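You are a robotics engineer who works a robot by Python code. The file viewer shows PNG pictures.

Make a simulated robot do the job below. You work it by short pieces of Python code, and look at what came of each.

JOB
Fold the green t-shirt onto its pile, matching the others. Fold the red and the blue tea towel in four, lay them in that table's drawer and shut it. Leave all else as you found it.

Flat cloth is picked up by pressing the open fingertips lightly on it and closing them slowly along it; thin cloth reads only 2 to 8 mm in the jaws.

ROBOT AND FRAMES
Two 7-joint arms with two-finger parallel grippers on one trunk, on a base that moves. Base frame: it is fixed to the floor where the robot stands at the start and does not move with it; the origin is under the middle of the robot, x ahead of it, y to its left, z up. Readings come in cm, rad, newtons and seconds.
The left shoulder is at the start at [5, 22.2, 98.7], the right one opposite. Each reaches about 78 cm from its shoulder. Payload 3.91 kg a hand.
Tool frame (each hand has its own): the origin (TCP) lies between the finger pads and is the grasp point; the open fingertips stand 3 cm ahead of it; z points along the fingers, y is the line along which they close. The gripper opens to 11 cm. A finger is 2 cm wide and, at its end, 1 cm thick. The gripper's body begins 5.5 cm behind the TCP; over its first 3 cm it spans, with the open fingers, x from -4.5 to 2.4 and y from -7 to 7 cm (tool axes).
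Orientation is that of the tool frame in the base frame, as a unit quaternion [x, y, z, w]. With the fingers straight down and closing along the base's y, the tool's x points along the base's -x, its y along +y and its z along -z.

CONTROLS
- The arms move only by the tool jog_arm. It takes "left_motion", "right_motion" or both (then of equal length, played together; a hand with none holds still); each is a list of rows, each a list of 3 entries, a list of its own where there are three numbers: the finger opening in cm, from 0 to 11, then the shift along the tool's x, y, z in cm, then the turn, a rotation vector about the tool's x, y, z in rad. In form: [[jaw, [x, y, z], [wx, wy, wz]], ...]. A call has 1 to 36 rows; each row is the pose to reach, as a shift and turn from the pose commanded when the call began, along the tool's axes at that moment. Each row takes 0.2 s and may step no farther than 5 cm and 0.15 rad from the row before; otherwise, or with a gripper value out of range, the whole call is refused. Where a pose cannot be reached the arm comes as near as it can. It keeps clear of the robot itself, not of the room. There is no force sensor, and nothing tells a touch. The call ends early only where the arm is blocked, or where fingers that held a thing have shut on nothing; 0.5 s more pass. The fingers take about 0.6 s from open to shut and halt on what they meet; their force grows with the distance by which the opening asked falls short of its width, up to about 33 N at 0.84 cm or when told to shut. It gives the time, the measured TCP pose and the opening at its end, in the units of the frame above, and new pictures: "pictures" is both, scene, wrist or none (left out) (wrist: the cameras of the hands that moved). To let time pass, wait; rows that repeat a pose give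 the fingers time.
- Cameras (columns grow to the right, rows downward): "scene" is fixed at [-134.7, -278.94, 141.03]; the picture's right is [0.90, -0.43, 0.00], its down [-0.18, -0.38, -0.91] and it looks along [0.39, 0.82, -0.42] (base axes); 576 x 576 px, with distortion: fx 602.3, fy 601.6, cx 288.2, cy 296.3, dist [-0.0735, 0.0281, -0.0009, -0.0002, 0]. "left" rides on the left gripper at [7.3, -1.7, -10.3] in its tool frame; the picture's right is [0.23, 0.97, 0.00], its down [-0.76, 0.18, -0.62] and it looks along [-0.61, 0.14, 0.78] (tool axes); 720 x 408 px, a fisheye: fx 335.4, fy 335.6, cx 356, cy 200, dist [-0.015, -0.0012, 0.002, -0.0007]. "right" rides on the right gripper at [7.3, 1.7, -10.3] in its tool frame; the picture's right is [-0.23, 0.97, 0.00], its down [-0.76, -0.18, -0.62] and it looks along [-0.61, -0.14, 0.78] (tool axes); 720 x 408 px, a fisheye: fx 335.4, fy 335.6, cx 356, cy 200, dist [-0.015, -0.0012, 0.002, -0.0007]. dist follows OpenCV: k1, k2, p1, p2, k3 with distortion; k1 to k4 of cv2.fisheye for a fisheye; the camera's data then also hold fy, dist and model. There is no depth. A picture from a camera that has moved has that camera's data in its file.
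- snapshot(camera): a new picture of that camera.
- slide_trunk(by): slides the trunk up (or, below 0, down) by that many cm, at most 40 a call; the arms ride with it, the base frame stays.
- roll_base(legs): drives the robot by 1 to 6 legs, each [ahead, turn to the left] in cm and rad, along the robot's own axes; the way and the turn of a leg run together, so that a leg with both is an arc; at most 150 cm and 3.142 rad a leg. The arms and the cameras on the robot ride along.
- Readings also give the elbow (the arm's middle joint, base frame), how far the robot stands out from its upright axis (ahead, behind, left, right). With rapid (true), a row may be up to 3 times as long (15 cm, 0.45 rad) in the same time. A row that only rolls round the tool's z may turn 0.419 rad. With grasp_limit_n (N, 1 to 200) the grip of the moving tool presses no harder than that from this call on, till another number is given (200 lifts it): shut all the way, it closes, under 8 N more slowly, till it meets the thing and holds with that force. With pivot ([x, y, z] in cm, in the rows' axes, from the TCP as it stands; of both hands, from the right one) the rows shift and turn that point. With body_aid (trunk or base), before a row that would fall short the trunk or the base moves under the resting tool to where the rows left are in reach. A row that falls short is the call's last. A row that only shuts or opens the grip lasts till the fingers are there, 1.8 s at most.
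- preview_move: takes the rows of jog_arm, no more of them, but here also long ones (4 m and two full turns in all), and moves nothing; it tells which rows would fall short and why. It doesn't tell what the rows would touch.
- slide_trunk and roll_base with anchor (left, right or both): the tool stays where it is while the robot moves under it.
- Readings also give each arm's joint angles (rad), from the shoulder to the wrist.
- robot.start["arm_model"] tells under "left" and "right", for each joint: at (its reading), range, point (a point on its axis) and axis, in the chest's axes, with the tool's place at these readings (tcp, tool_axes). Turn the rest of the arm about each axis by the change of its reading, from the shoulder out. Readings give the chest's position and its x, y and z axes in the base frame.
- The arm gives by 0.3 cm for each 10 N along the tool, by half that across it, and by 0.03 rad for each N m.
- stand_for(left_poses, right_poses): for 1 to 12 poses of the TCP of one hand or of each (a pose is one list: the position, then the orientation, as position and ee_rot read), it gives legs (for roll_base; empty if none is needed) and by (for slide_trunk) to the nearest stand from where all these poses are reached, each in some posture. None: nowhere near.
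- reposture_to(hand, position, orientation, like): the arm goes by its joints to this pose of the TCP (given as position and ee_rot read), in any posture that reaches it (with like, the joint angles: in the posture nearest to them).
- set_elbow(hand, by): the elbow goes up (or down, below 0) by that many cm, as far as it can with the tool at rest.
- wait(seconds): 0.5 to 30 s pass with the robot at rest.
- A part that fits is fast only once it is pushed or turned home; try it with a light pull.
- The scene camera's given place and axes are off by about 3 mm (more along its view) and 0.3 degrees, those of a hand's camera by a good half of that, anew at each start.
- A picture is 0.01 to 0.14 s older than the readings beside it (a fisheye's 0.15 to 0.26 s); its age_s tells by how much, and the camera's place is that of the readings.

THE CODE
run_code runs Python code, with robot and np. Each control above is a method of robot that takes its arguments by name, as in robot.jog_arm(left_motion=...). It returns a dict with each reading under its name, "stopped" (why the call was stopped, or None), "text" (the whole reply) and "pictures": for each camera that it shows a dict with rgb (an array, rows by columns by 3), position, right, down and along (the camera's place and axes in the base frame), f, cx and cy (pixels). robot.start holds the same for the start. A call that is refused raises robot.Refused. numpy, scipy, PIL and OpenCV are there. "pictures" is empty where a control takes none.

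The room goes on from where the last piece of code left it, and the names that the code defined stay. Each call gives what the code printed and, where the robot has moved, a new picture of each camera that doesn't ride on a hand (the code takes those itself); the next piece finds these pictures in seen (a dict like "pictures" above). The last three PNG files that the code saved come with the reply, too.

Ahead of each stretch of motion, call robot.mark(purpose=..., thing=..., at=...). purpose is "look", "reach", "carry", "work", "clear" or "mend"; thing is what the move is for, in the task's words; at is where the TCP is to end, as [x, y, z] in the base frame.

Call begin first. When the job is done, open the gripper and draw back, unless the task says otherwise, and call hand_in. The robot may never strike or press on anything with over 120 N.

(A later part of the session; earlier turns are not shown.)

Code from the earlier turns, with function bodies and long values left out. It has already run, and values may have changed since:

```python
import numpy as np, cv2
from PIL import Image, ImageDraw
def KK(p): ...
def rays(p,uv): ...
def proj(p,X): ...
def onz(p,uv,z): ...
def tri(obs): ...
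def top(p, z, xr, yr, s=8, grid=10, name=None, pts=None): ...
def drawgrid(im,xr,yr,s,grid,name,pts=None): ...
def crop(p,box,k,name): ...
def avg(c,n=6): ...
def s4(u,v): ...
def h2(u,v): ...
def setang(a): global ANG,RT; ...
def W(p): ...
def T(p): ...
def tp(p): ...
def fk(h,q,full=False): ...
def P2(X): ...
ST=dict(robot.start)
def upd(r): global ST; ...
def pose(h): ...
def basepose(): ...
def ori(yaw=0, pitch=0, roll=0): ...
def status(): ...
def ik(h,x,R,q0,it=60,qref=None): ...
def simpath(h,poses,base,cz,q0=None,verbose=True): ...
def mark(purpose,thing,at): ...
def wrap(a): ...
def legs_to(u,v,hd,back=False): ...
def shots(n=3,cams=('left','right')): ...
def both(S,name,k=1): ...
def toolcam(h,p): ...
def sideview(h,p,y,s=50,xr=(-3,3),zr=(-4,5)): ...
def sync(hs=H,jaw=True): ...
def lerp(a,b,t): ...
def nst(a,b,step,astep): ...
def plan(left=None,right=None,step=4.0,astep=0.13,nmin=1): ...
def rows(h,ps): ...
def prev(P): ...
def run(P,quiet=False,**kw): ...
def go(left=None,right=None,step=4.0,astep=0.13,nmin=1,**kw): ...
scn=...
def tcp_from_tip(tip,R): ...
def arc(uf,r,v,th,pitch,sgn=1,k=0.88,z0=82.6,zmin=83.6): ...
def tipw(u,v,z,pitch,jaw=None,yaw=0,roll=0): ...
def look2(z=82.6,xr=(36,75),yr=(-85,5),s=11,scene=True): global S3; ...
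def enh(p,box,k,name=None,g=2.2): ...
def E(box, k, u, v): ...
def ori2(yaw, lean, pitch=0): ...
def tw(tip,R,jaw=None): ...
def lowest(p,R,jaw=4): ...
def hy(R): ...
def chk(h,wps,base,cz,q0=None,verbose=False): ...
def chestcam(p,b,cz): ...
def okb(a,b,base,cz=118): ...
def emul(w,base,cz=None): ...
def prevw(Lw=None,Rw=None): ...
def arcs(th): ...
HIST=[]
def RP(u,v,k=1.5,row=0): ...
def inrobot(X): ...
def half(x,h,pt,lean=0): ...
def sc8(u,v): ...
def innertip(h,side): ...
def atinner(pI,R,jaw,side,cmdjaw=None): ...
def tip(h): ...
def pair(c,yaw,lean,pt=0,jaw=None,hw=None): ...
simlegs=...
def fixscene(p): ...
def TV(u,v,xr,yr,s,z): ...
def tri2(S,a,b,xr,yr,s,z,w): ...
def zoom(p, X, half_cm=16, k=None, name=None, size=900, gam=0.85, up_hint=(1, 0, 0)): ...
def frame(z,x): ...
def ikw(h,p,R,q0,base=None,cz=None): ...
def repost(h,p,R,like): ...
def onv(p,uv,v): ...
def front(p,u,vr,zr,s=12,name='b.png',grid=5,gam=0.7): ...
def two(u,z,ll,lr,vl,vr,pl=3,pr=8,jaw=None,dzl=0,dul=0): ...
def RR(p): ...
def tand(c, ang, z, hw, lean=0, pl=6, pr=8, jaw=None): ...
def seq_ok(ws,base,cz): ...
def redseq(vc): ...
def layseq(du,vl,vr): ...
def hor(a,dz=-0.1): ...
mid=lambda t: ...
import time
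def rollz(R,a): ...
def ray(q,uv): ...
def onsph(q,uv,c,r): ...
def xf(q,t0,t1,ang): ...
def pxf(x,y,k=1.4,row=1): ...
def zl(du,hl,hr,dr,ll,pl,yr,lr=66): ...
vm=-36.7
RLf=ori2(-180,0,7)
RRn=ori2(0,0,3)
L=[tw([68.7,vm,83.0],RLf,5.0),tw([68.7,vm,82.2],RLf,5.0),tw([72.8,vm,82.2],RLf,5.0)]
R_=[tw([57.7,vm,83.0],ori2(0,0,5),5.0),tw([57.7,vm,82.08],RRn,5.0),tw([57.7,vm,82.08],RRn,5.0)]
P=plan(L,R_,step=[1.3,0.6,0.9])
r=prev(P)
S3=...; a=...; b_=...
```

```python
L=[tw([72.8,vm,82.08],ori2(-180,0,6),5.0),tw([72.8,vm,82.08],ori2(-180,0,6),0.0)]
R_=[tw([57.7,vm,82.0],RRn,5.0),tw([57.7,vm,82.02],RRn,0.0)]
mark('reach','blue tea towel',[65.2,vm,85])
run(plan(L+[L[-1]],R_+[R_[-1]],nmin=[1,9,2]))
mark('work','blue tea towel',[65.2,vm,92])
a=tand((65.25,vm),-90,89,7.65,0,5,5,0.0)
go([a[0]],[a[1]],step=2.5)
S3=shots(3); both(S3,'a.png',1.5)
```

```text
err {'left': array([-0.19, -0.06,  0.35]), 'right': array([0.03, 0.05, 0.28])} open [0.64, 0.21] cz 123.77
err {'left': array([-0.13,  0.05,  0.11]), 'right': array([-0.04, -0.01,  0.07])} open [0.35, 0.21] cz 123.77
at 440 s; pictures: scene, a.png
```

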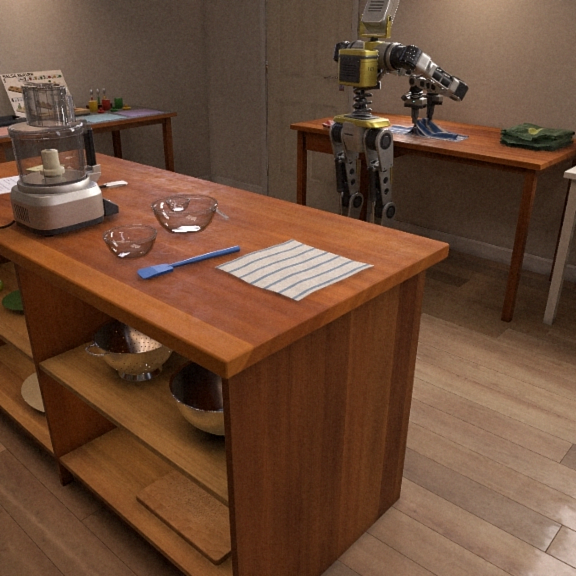

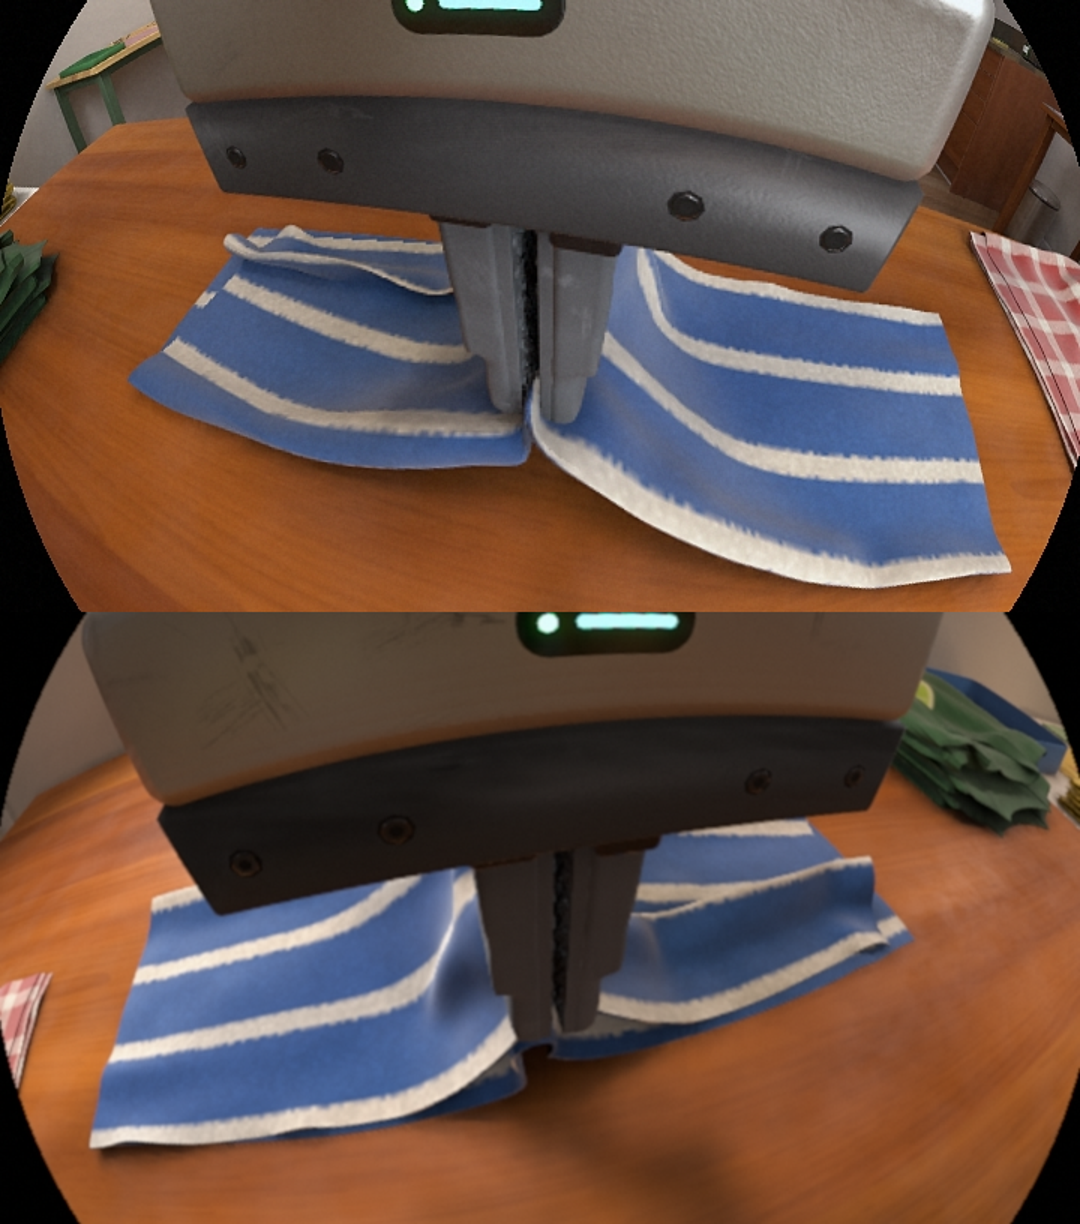

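```python
S3=shots(8)
z=zoom(S3['right'],tip('right')+[0,0,-1.5],6,name='a.png',size=900,gam=0.55)
scn('s.png',(395,105,475,150),14)
print(onz(z,(400,640),82.2))
```

```text
[[ 56.99 -36.54  82.2 ]]
at 440 s; pictures: a.png, s.png
```

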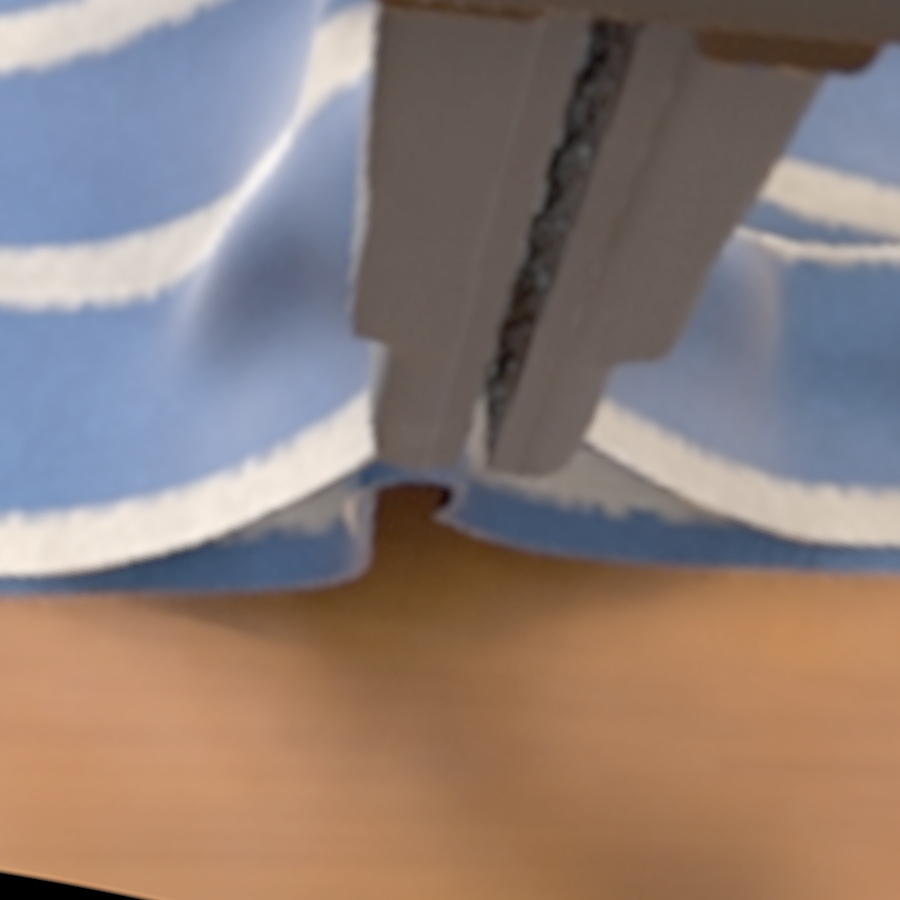

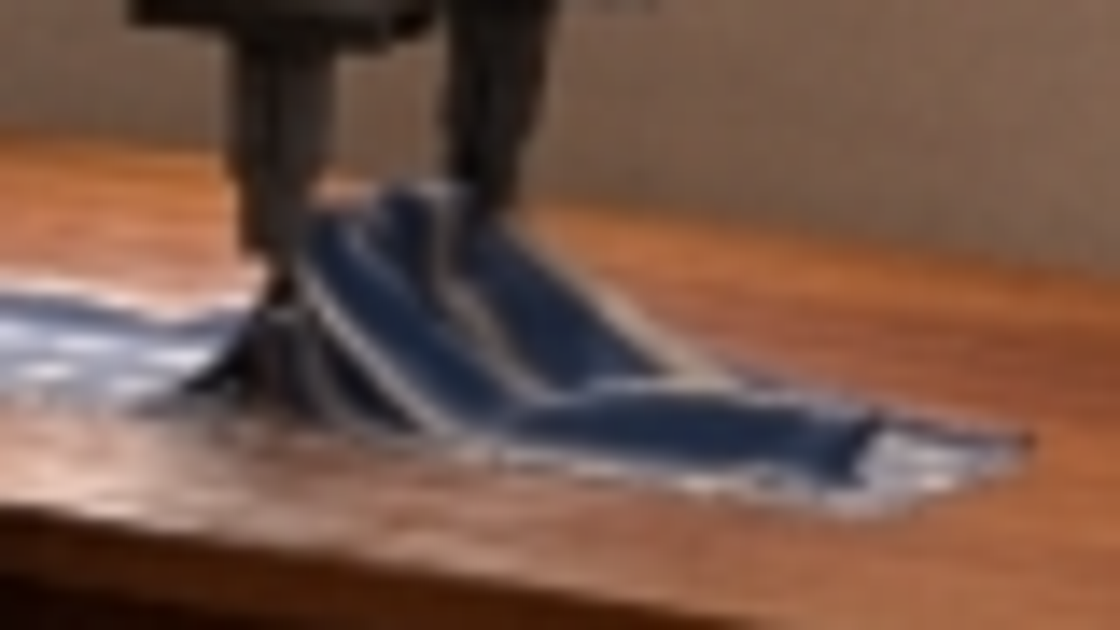

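```python
print([onz(z,(410,485),z_)[0].round(1) for z_ in (86,87,88)])
mark('mend','blue tea towel',[58.6,vm,88.3])
Rn=ori2(0,0,5)
go(None,[tw([57.7,vm+0.2,88.3],Rn,0),tw([57.9,vm+0.2,88.0],Rn,3.6),tw([58.5,vm+0.2,85.4],Rn,3.6)],step=1.3,nmin=[1,2,2])
S3=shots(4,('right',))
z=zoom(S3['right'],tip('right')+[0,0,1],6,name='a.png',size=900,gam=0.55)
scn('s.png',(395,105,475,150),14)
```

```text
[array([ 57.9, -36.3,  86. ]), array([ 57.3, -36.2,  87. ]), array([ 56.7, -36.1,  88. ])]
err {'right': array([-0.06, -0.01,  0.04])} open [3.61] cz 123.78
at 441 s; pictures: scene, a.png, s.png
```

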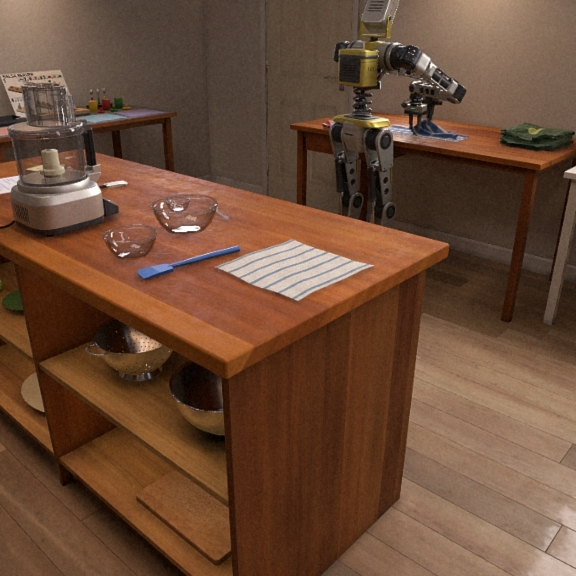

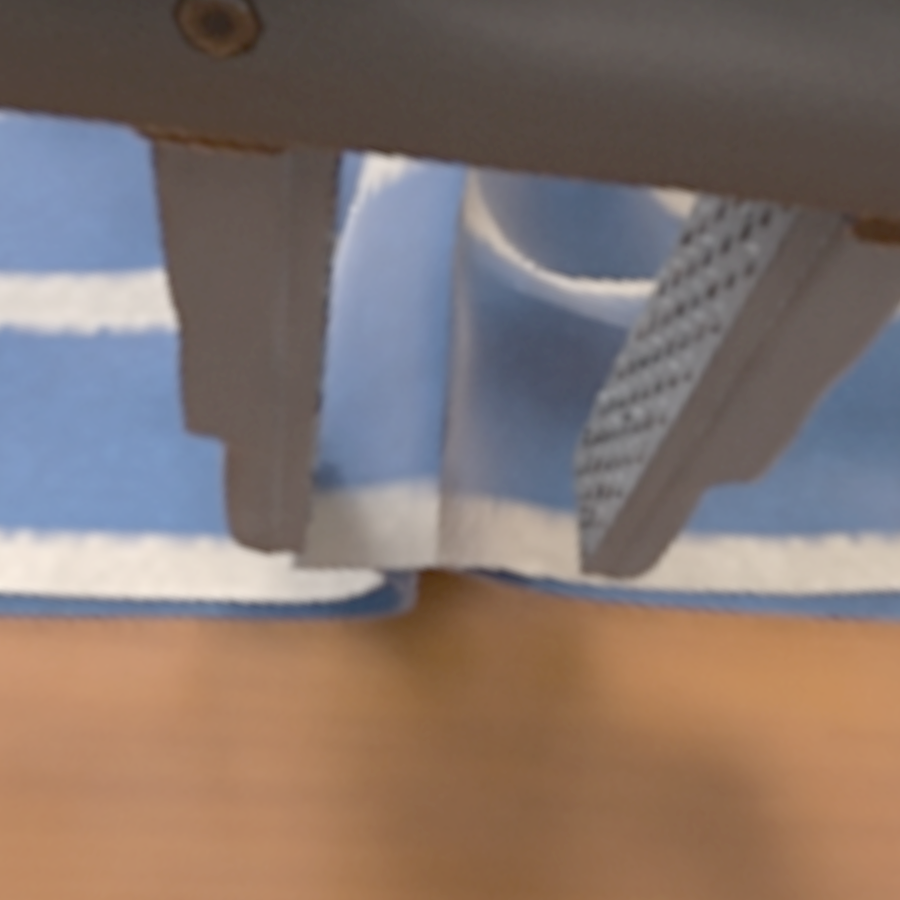

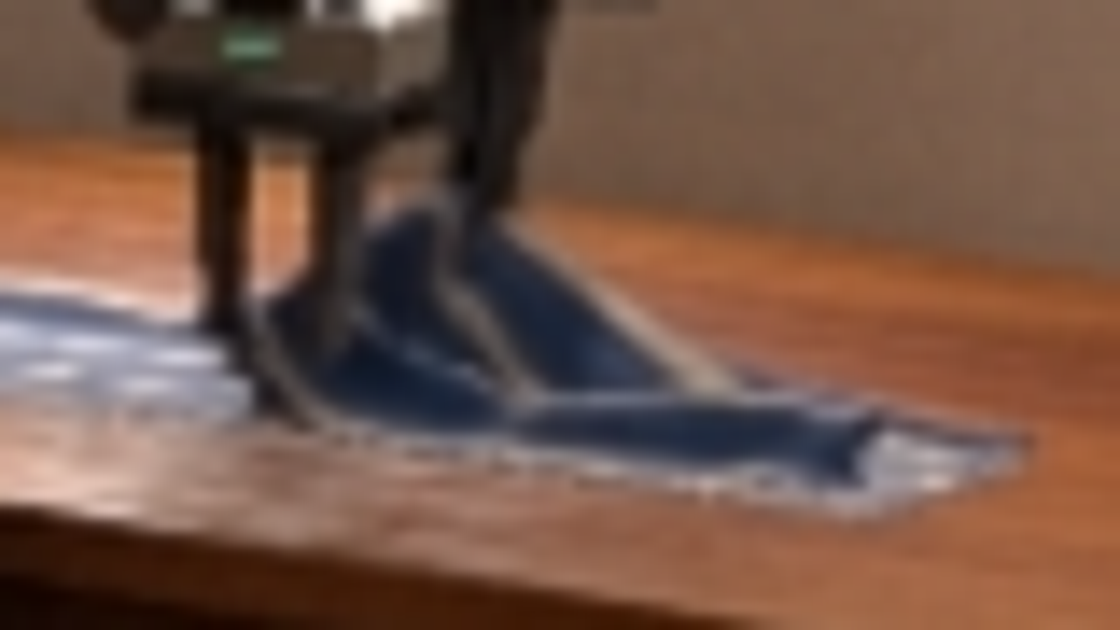

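```python
go(None,[tw([58.6,vm+0.8,85.3],Rn,4.8),tw([58.6,vm+0.8,84.1],Rn,4.8),tw([58.6,vm+0.4,84.3],Rn,0),tw([58.6,vm+0.4,84.3],Rn,0)],step=1.3,nmin=[1,1,6,2])
mark('work','blue tea towel',[65.6,vm,96])
go([tw([72.9,vm,94],ori2(-180,0,5),0)],[tw([58.5,vm,92.6],Rn,0)],step=2.5)
S3=shots(4); both(S3,'b.png',1.3)
z=zoom(S3['right'],tip('right')+[0,0,0],6,name='a.png',size=700,gam=0.55)
scn('s.png',(395,105,475,150),14)
```

```text
err {'right': array([-0.04,  0.03,  0.  ])} open [0.41] cz 123.78
err {'left': array([-0.13,  0.02,  0.04]), 'right': array([-0.05, -0.03,  0.09])} open [0.35, 0.41] cz 123.76
at 451 s; pictures: scene, b.png, a.png, s.png
```

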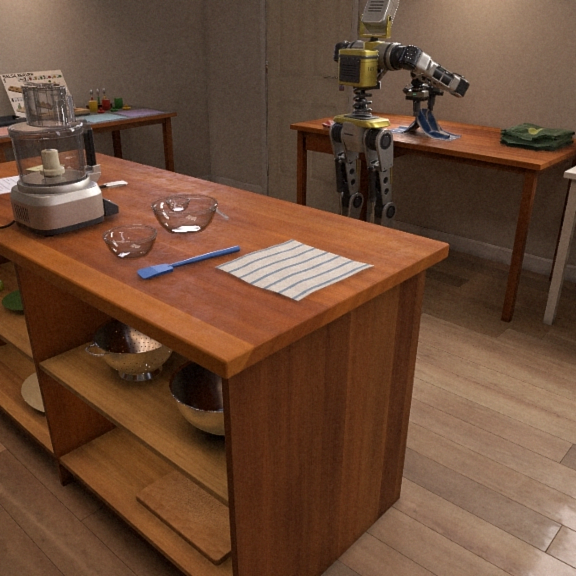

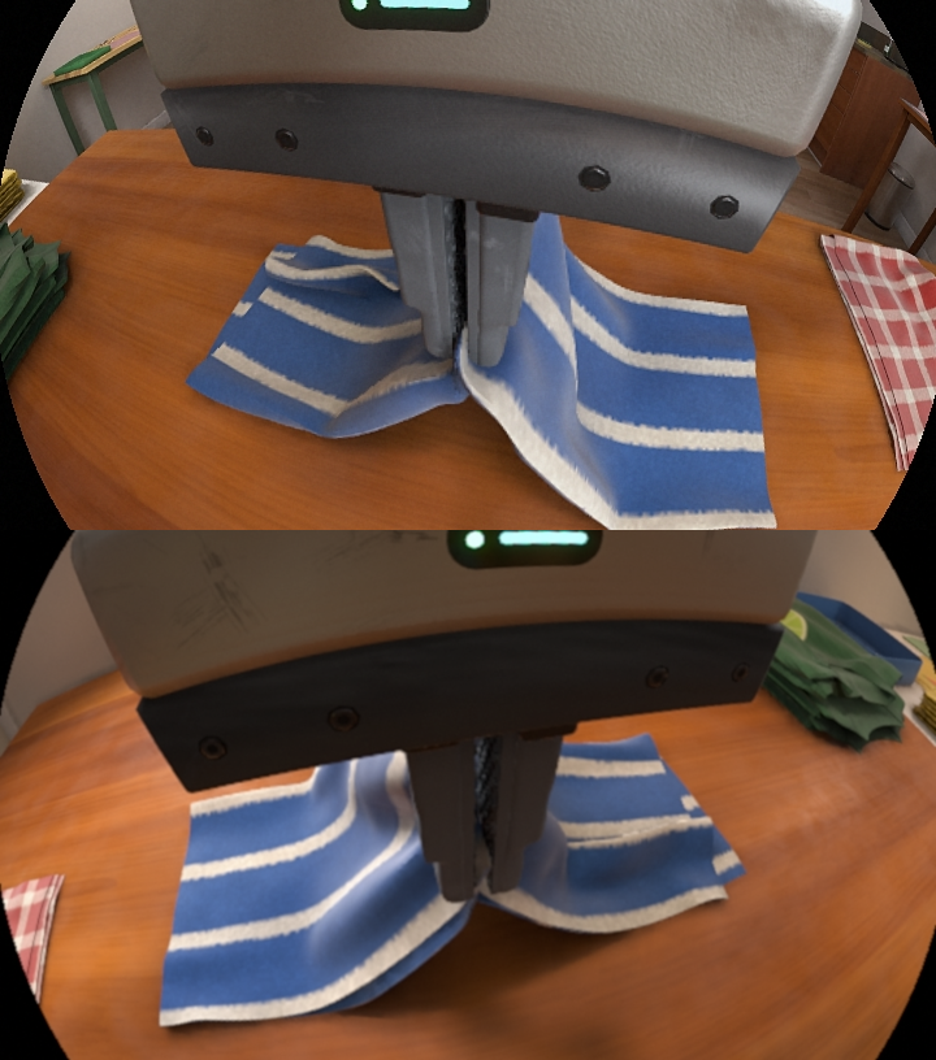

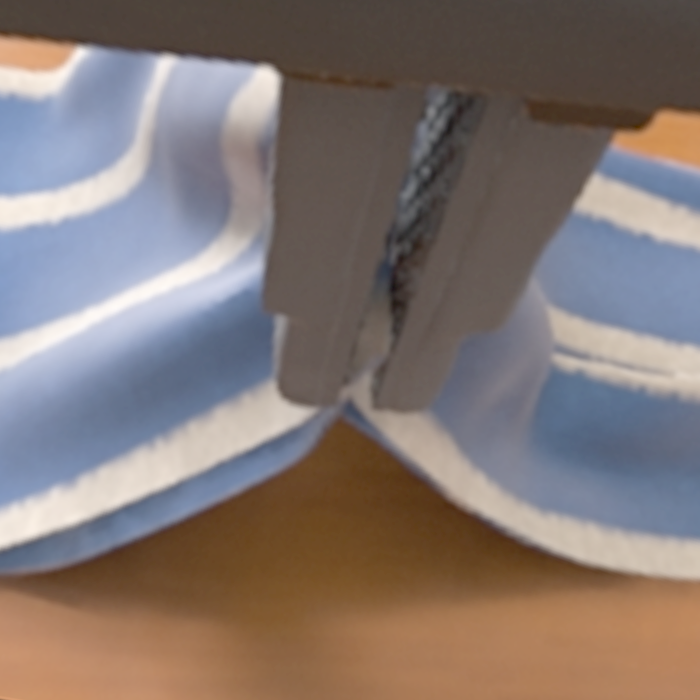

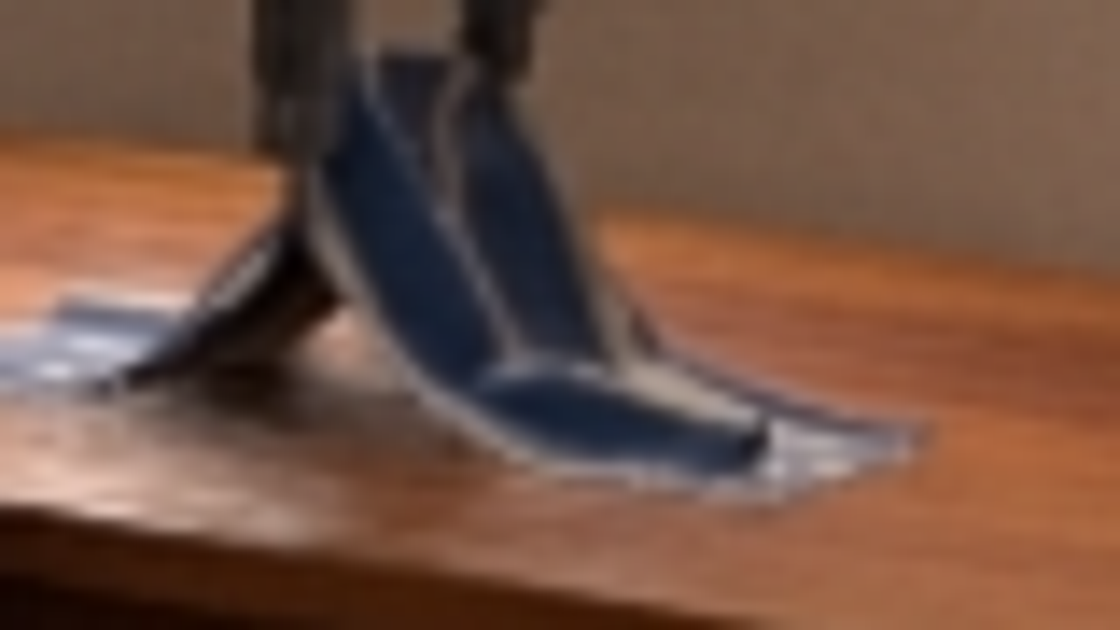

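```python
def tand2(c,ang,z,hw,lean=0,pl=6,pr=8,jaw=None,dzr=0,dur=0):
    a,b=tand(c,ang,z,hw,lean,pl,pr,jaw); return a,(b[0]+np.array([dur,0,dzr]),b[1],b[2])
hw=7.35; vc=-15.5; dz=-1.2
up_=[tand2((65.7,vm),-90,109,hw,0,4,4,0,dz),tand2((66,-34),-70,112,hw,0,3,4,0,dz),tand2((67,-26),-35,112.5,hw,5,2,3,0,dz),tand2((70,vc),0,112,hw,15,2,2,0,dz)]
def layw(l2,pl,pr):
    path=[(75.5,110.8,22,2,2,dz,0),(71.5,107.6,22,2,2,dz,0),(66.5,104.6,22,2,2,dz,0),(60.5,99.8,22,pl/2,2,dz,0.3),(54.5,93.7,l2,pl,pr/2,-0.8,0.6),(49.5,88,l2,pl,pr,-0.3,1),(46.0,84.0,l2,pl,pr,0,1.1)]
    return [tand2((u,vc),0,z,hw,l,a,b,0,c,d) for u,z,l,a,b,c,d in path]
def relw(l2,pl,pr): return [tand2((45.8,vc),0,83.7,hw,l2,pl,pr,2.8,0,1.1),tand2((43.4,vc),0,84.8,hw,l2,pl,pr,3.0,0,0.5),tand2((42.5,vc),0,88.5,hw,l2-10,pl,pr,3.2)]
for l2,pl,pr in ((22,10,8),(15,15,8),(10,15,6)):
    ws=up_+layw(l2,pl,pr)+relw(l2,pl,pr)
    print(l2,pl,pr); r=prev(plan([w[0] for w in ws],[w[1] for w in ws],step=4))
```

```text
22 10 8
36 rows; left hand would fall short: row 25, 26, 27, 28, 29, 30, 31, 32, 33, 34, 35, 36 (row 25: joint 4 at its end (1 is at the shoulder); short by 2.8 cm and 0.017 rad; the last pose is in reach with the trunk moved by -40.0 cm; with body_aid the robot looks for a place from which the rows are in reach)
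right hand would fall short: row 34, 35, 36 (row 34: the arm would meet the robot's body; short by 2.9 cm and 0.0 rad; no clear posture reaches the last pose from here; it does with the base -10.0 cm ahead and 0.0 to the left; it does with the tool turned by [-0.244, 0.105, -0.017] rad about the base axes; with body_aid the robot looks for a place from which the rows are in reach)
15 15 8
36 rows; left hand would fall short: row 25, 26, 27, 28, 29, 30, 31, 32, 33, 34, 35, 36 (row 25: joint 4 at its end (1 is at the shoulder); short by 2.8 cm and 0.035 rad; the last pose is in reach with the trunk moved by -35.0 cm; with body_aid the robot looks for a place from which the rows are in reach)
right hand would fall short: row 34, 35 (row 34: the arm would meet the robot's body; short by 0.5 cm and 0.0 rad; another posture of the arm reaches the last pose; with body_aid the robot looks for a place from which the rows are in reach)
10 15 6
36 rows; left hand would fall short: row 25, 26, 27, 28, 29, 30, 31, 32, 33, 34, 35, 36 (row 25: joint 4 at its end (1 is at the shoulder); short by 2.8 cm and 0.035 rad; the last pose is in reach with the trunk moved by -35.0 cm; with body_aid the robot looks for a place from which the rows are in reach)
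at 451 s; pictures: scene
```

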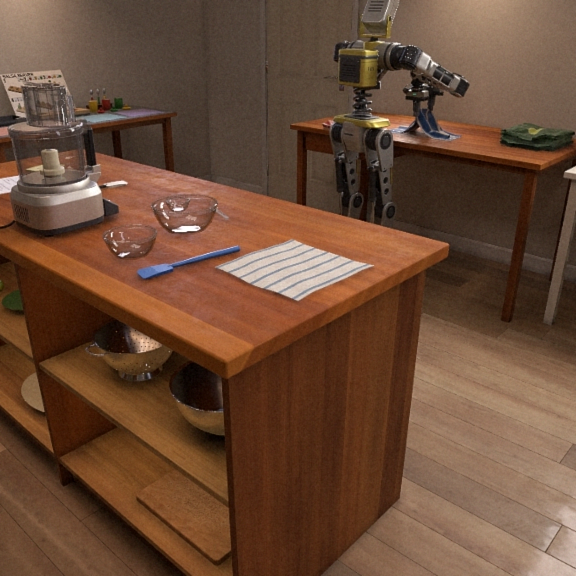

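```python
b2=simlegs([[-10.5,0]])[-1]; print(b2)
def layw(l2,pl,pr):
    path=[(75.5,110.8,30,2,2,dz,0),(71.5,107.6,28,2,2,dz,0),(66.5,104.6,27,2,2,dz,0),(60.5,99.8,26,pl/2,2,dz,0.3),(54.5,93.7,l2,pl,pr/2,-0.8,0.6),(49.5,88,l2,pl,pr,-0.3,1),(46.0,84.0,l2,pl,pr,0,1.1)]
    return [tand2((u,vc),0,z,hw,l,a,b,0,c,d) for u,z,l,a,b,c,d in path]
up_[-1]=tand2((74,vc),0,112,hw,27,2,2,0,dz); up_[-2]=tand2((69,-26),-35,112.5,hw,10,2,3,0,dz)
print(seq_ok(up_[-1:]+layw(25,6,4)+relw(25,6,4),b2,123.8))
P=plan([w[0] for w in up_],[w[1] for w in up_],step=[3,2.5,2.5,2.5],astep=0.11); r=prev(P)
if 'every row' in r['text']:
    mark('work','blue tea towel',[73,vc,114.5])
    run(P)
    S3=shots(3); both(S3,'a.png',1.4); scn('s.png',(350,60,470,150),9)
```

```text
[np.float64(14.3), np.float64(-26.1), np.float64(-7.9)]
[[5.4, 1.65, 2.49, 0.88, 1.45, 0.67], [0.0, 0.88, 2.0, -0.19, 1.55, 0.63]]
23 rows; every row is in reach
err {'left': array([-0.14,  0.01,  0.08]), 'right': array([0.01, 0.02, 0.04])} open [0.35, 0.41] cz 123.76
at 458 s; pictures: scene, a.png, s.png
```

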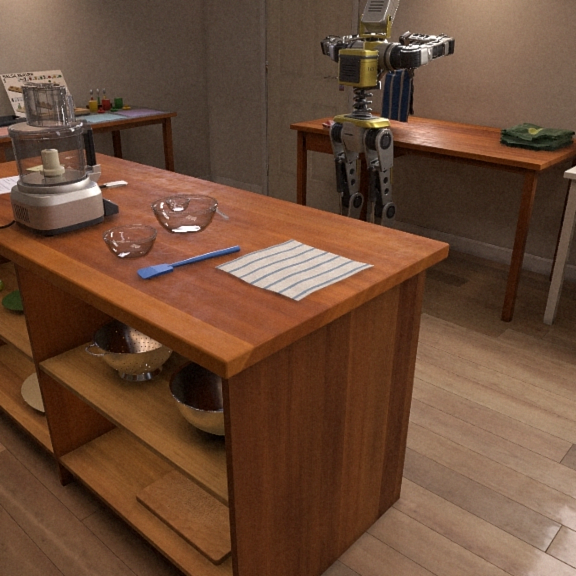

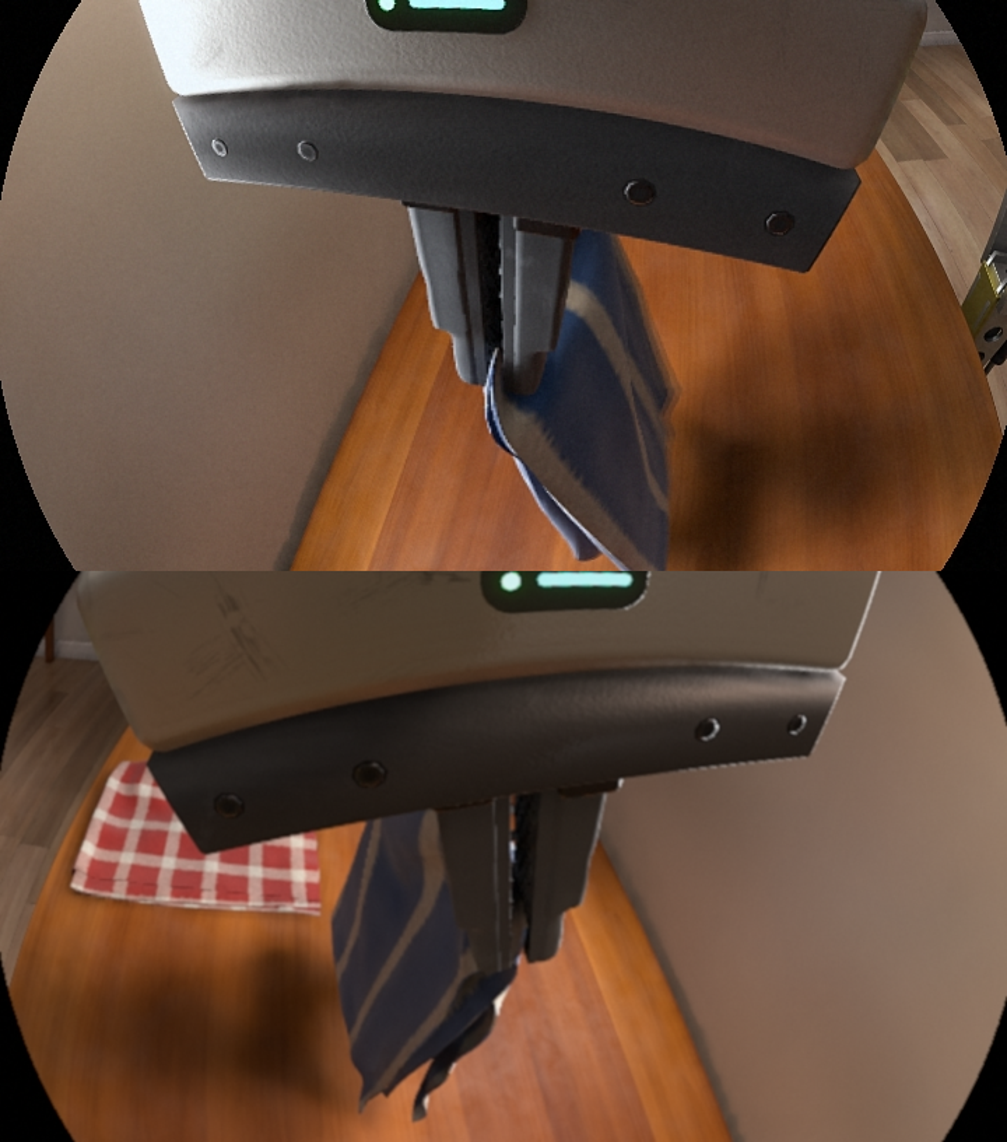

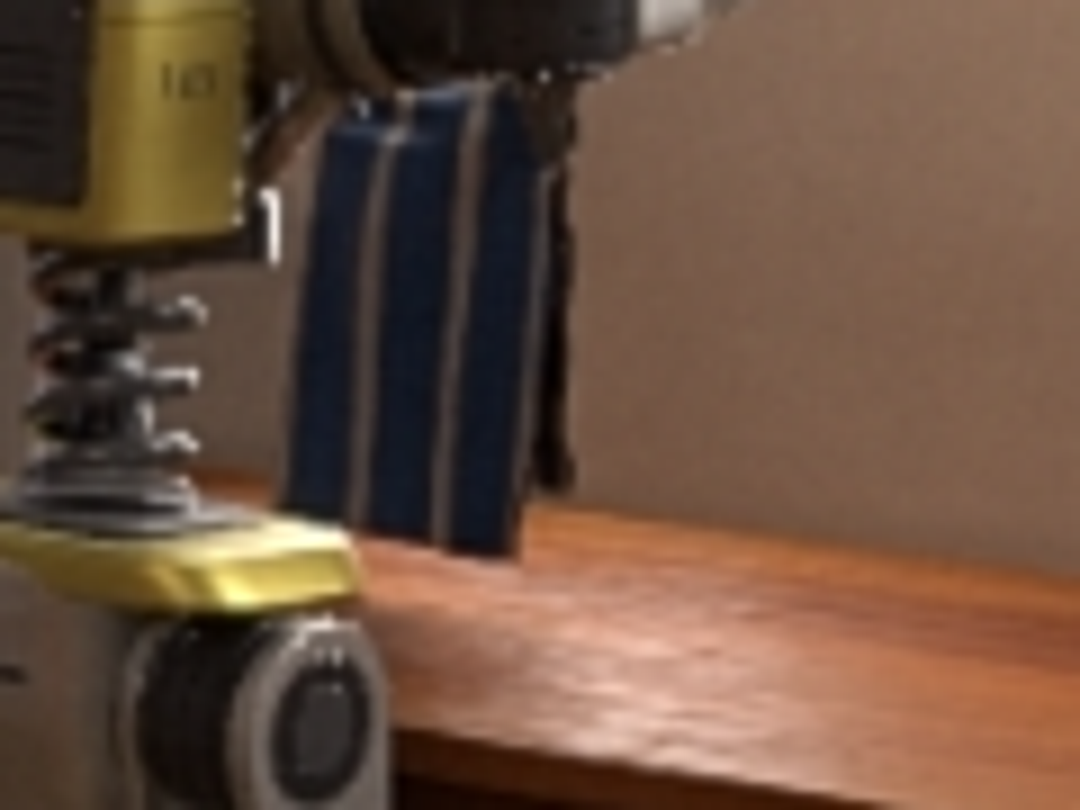

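```python
time.sleep(2)
S3=shots(8); HIST.append((dict(ST),S3))
zr=zoom(S3['right'],[74,-22,92],13,name='a.png',size=900,gam=0.5)
zl_=zoom(S3['left'],[74,-10,92],13,name='c.png',size=700,gam=0.5)
SC=fixscene(avg('scene',12)); zs=zoom(SC,[74,-17,98],18,name='b.png',size=900,gam=0.5,up_hint=(0,0,1))
```

```text
at 458 s; pictures: a.png, c.png, b.png
```

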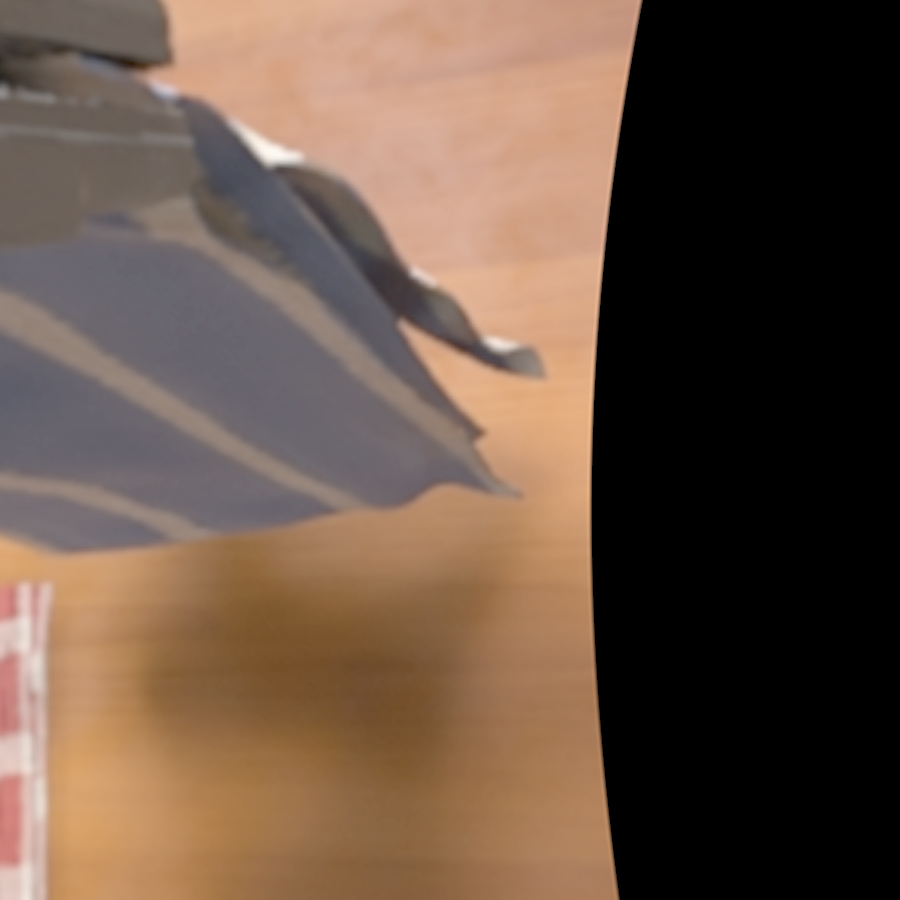

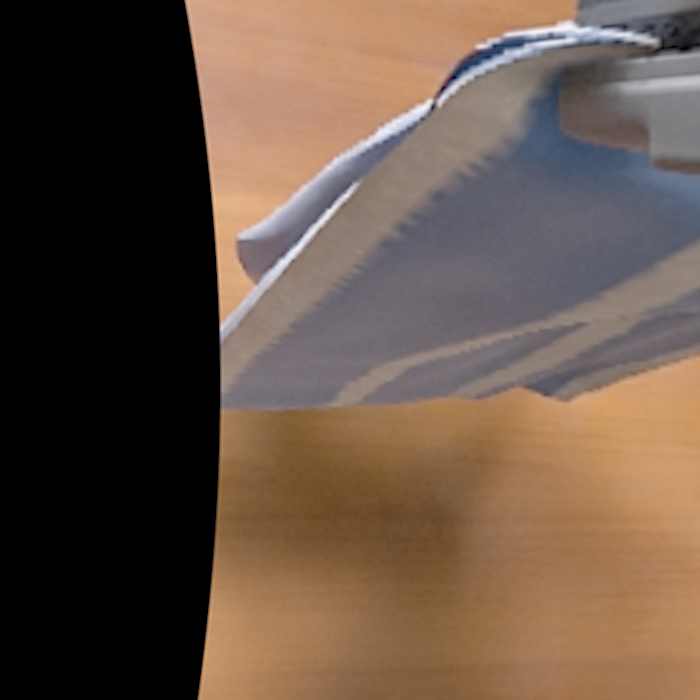

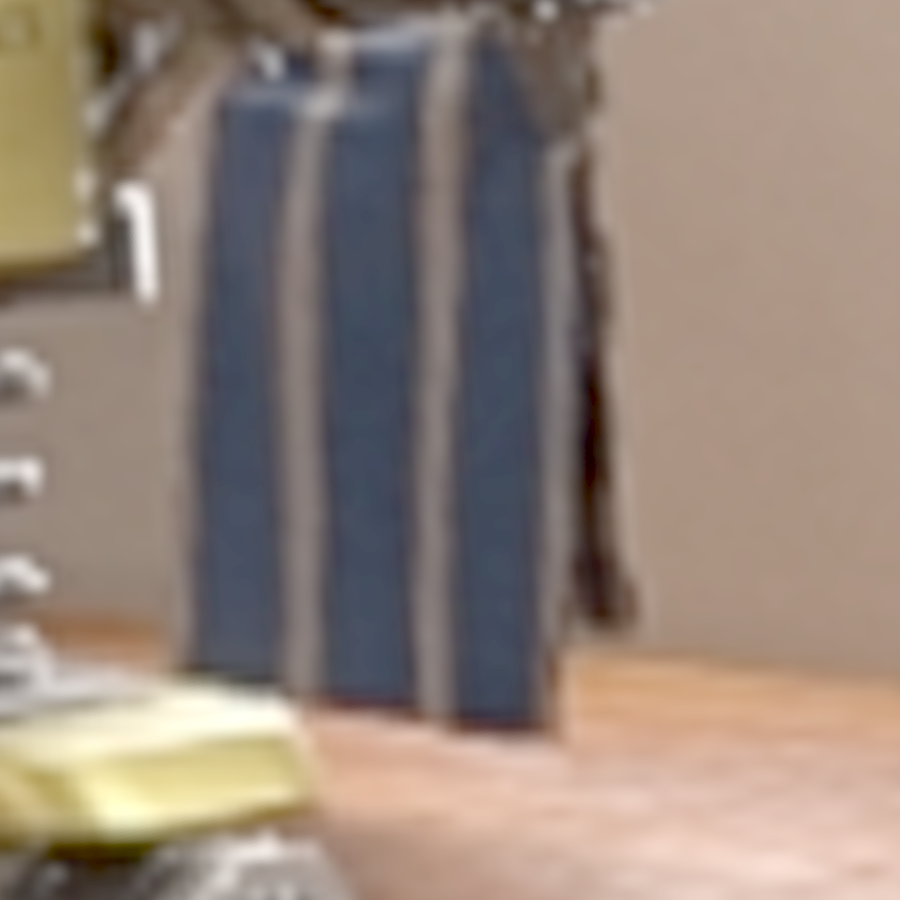

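```python
mark('work','blue tea towel',[44.5,vc,86.5])
r=upd(robot.roll_base(legs=[[-11.5,0]],anchor='both')); print(r['stopped']); sync(); status()
ws=layw(25,8,4)
def relw(l2,pl,pr): return [tand2((45.8,vc),0,83.7,hw,l2,pl,pr,2.8,0,1.1),tand2((43.4,vc),0,84.8,hw,l2,pl,pr,3.0,0,0.5),tand2((43,vc),0,88.5,hw,l2-17,pl,pr,3.2)]
r=prev(plan([w[0] for w in ws+relw(25,8,4)],[w[1] for w in ws+relw(25,8,4)],step=3))
if 'every row' in r['text']:
    run(plan([w[0] for w in ws],[w[1] for w in ws],step=[3,2.5,2.5,2.5,2.5,2.5,2],astep=0.11))
    look2(82.6,(38,78),(-36,4),12,scene=False)
```

```text
None
t 460.7 base [ 13.22 -25.74  -7.6 ] chest z 123.73 stopped None
left [ 72.58  -8.14 114.66] z-axis [ 0.45 -0.04 -0.89] y-axis [ 0.89 -0.    0.45] open 0.35 q [ 1.67  0.85 -1.45  1.6   1.3  -1.44 -0.69] elb [ 44.9   13.55 126.  ]
right [ 72.64 -23.05 113.41] z-axis [ 0.45  0.03 -0.89] y-axis [-0.89  0.01 -0.45] open 0.41 q [ 1.68 -0.19 -1.5   0.83  1.27 -1.36 -0.66] elb [ 44.47 -44.72 127.  ]
22 rows; every row is in reach
err {'left': array([ 0.01, -0.03, -0.03]), 'right': array([-0.05,  0.01,  0.06])} open [0.35, 0.41] cz 123.8
at 466 s; pictures: scene, a.png, b.png
```

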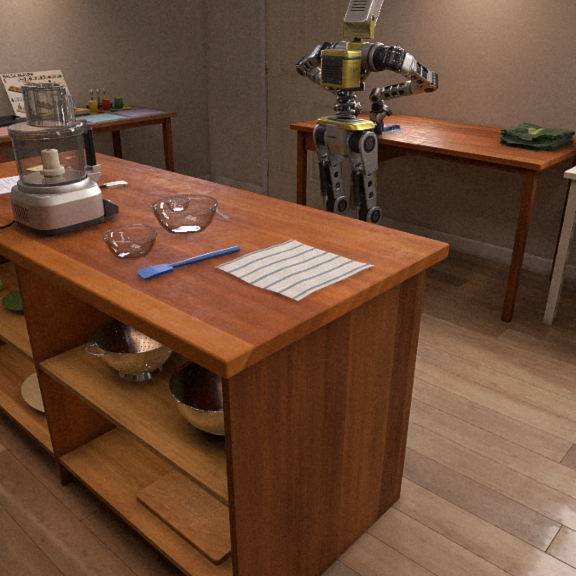

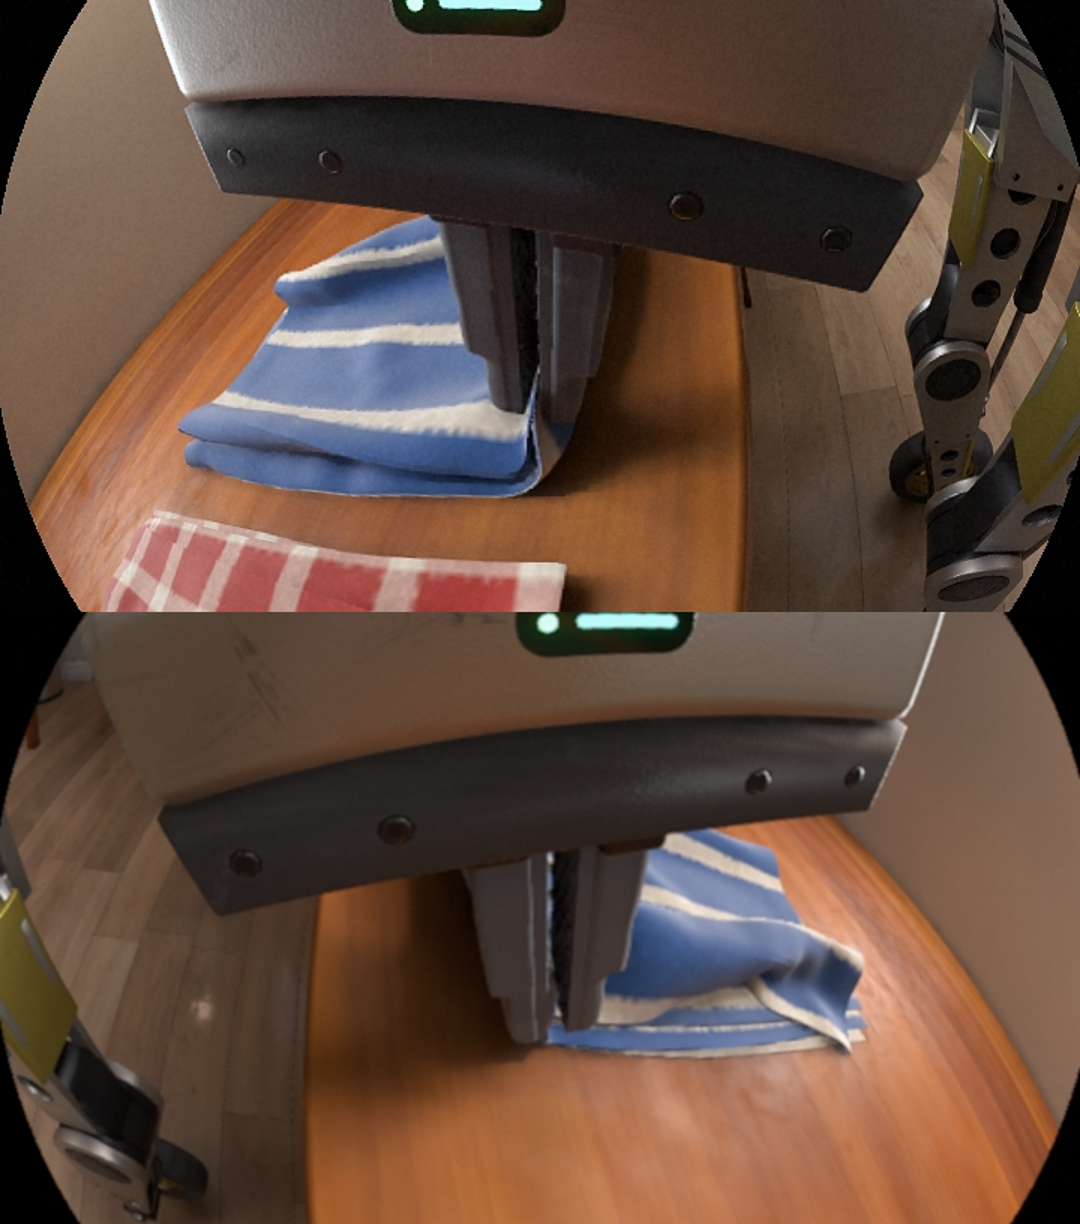

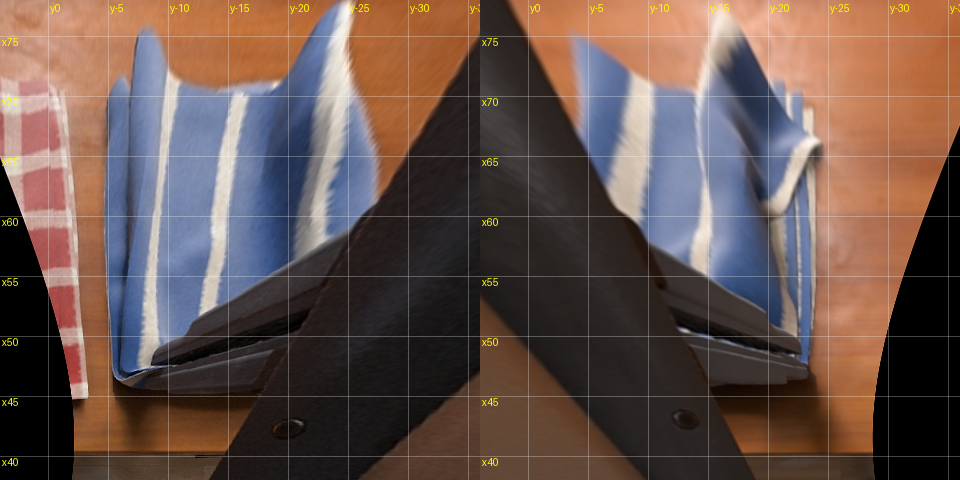

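```python
rel=[tand2((45.9,vc),0,83.7,hw,25,8,4,0,0,1.1)]+relw(25,8,4)
L=[w[0] for w in rel]+[tw([54,-5,98],ori2(-85,5,0),5.0)]
R_=[w[1] for w in rel]+[tw([57,-25,96],ori2(85,-5,-2),4.0)]
P=plan(L,R_,step=[1,1,1.5,2.5,4],nmin=[1,3,2,1,1]); r=prev(P)
if 'every row' in r['text']:
    mark('clear','blue tea towel',[55,-15,100])
    run(P)
    look2(82.6,(38,78),(-36,4),12,scene=False); HIST.append((dict(ST),S3))
    scn('s.png',(340,100,430,150),12)
```

```text
15 rows; every row is in reach
err {'left': array([-0.02,  0.04,  0.03]), 'right': array([-0.02,  0.01,  0.09])} open [4.99, 3.84] cz 123.7
at 475 s; pictures: scene, a.png, b.png, s.png
```

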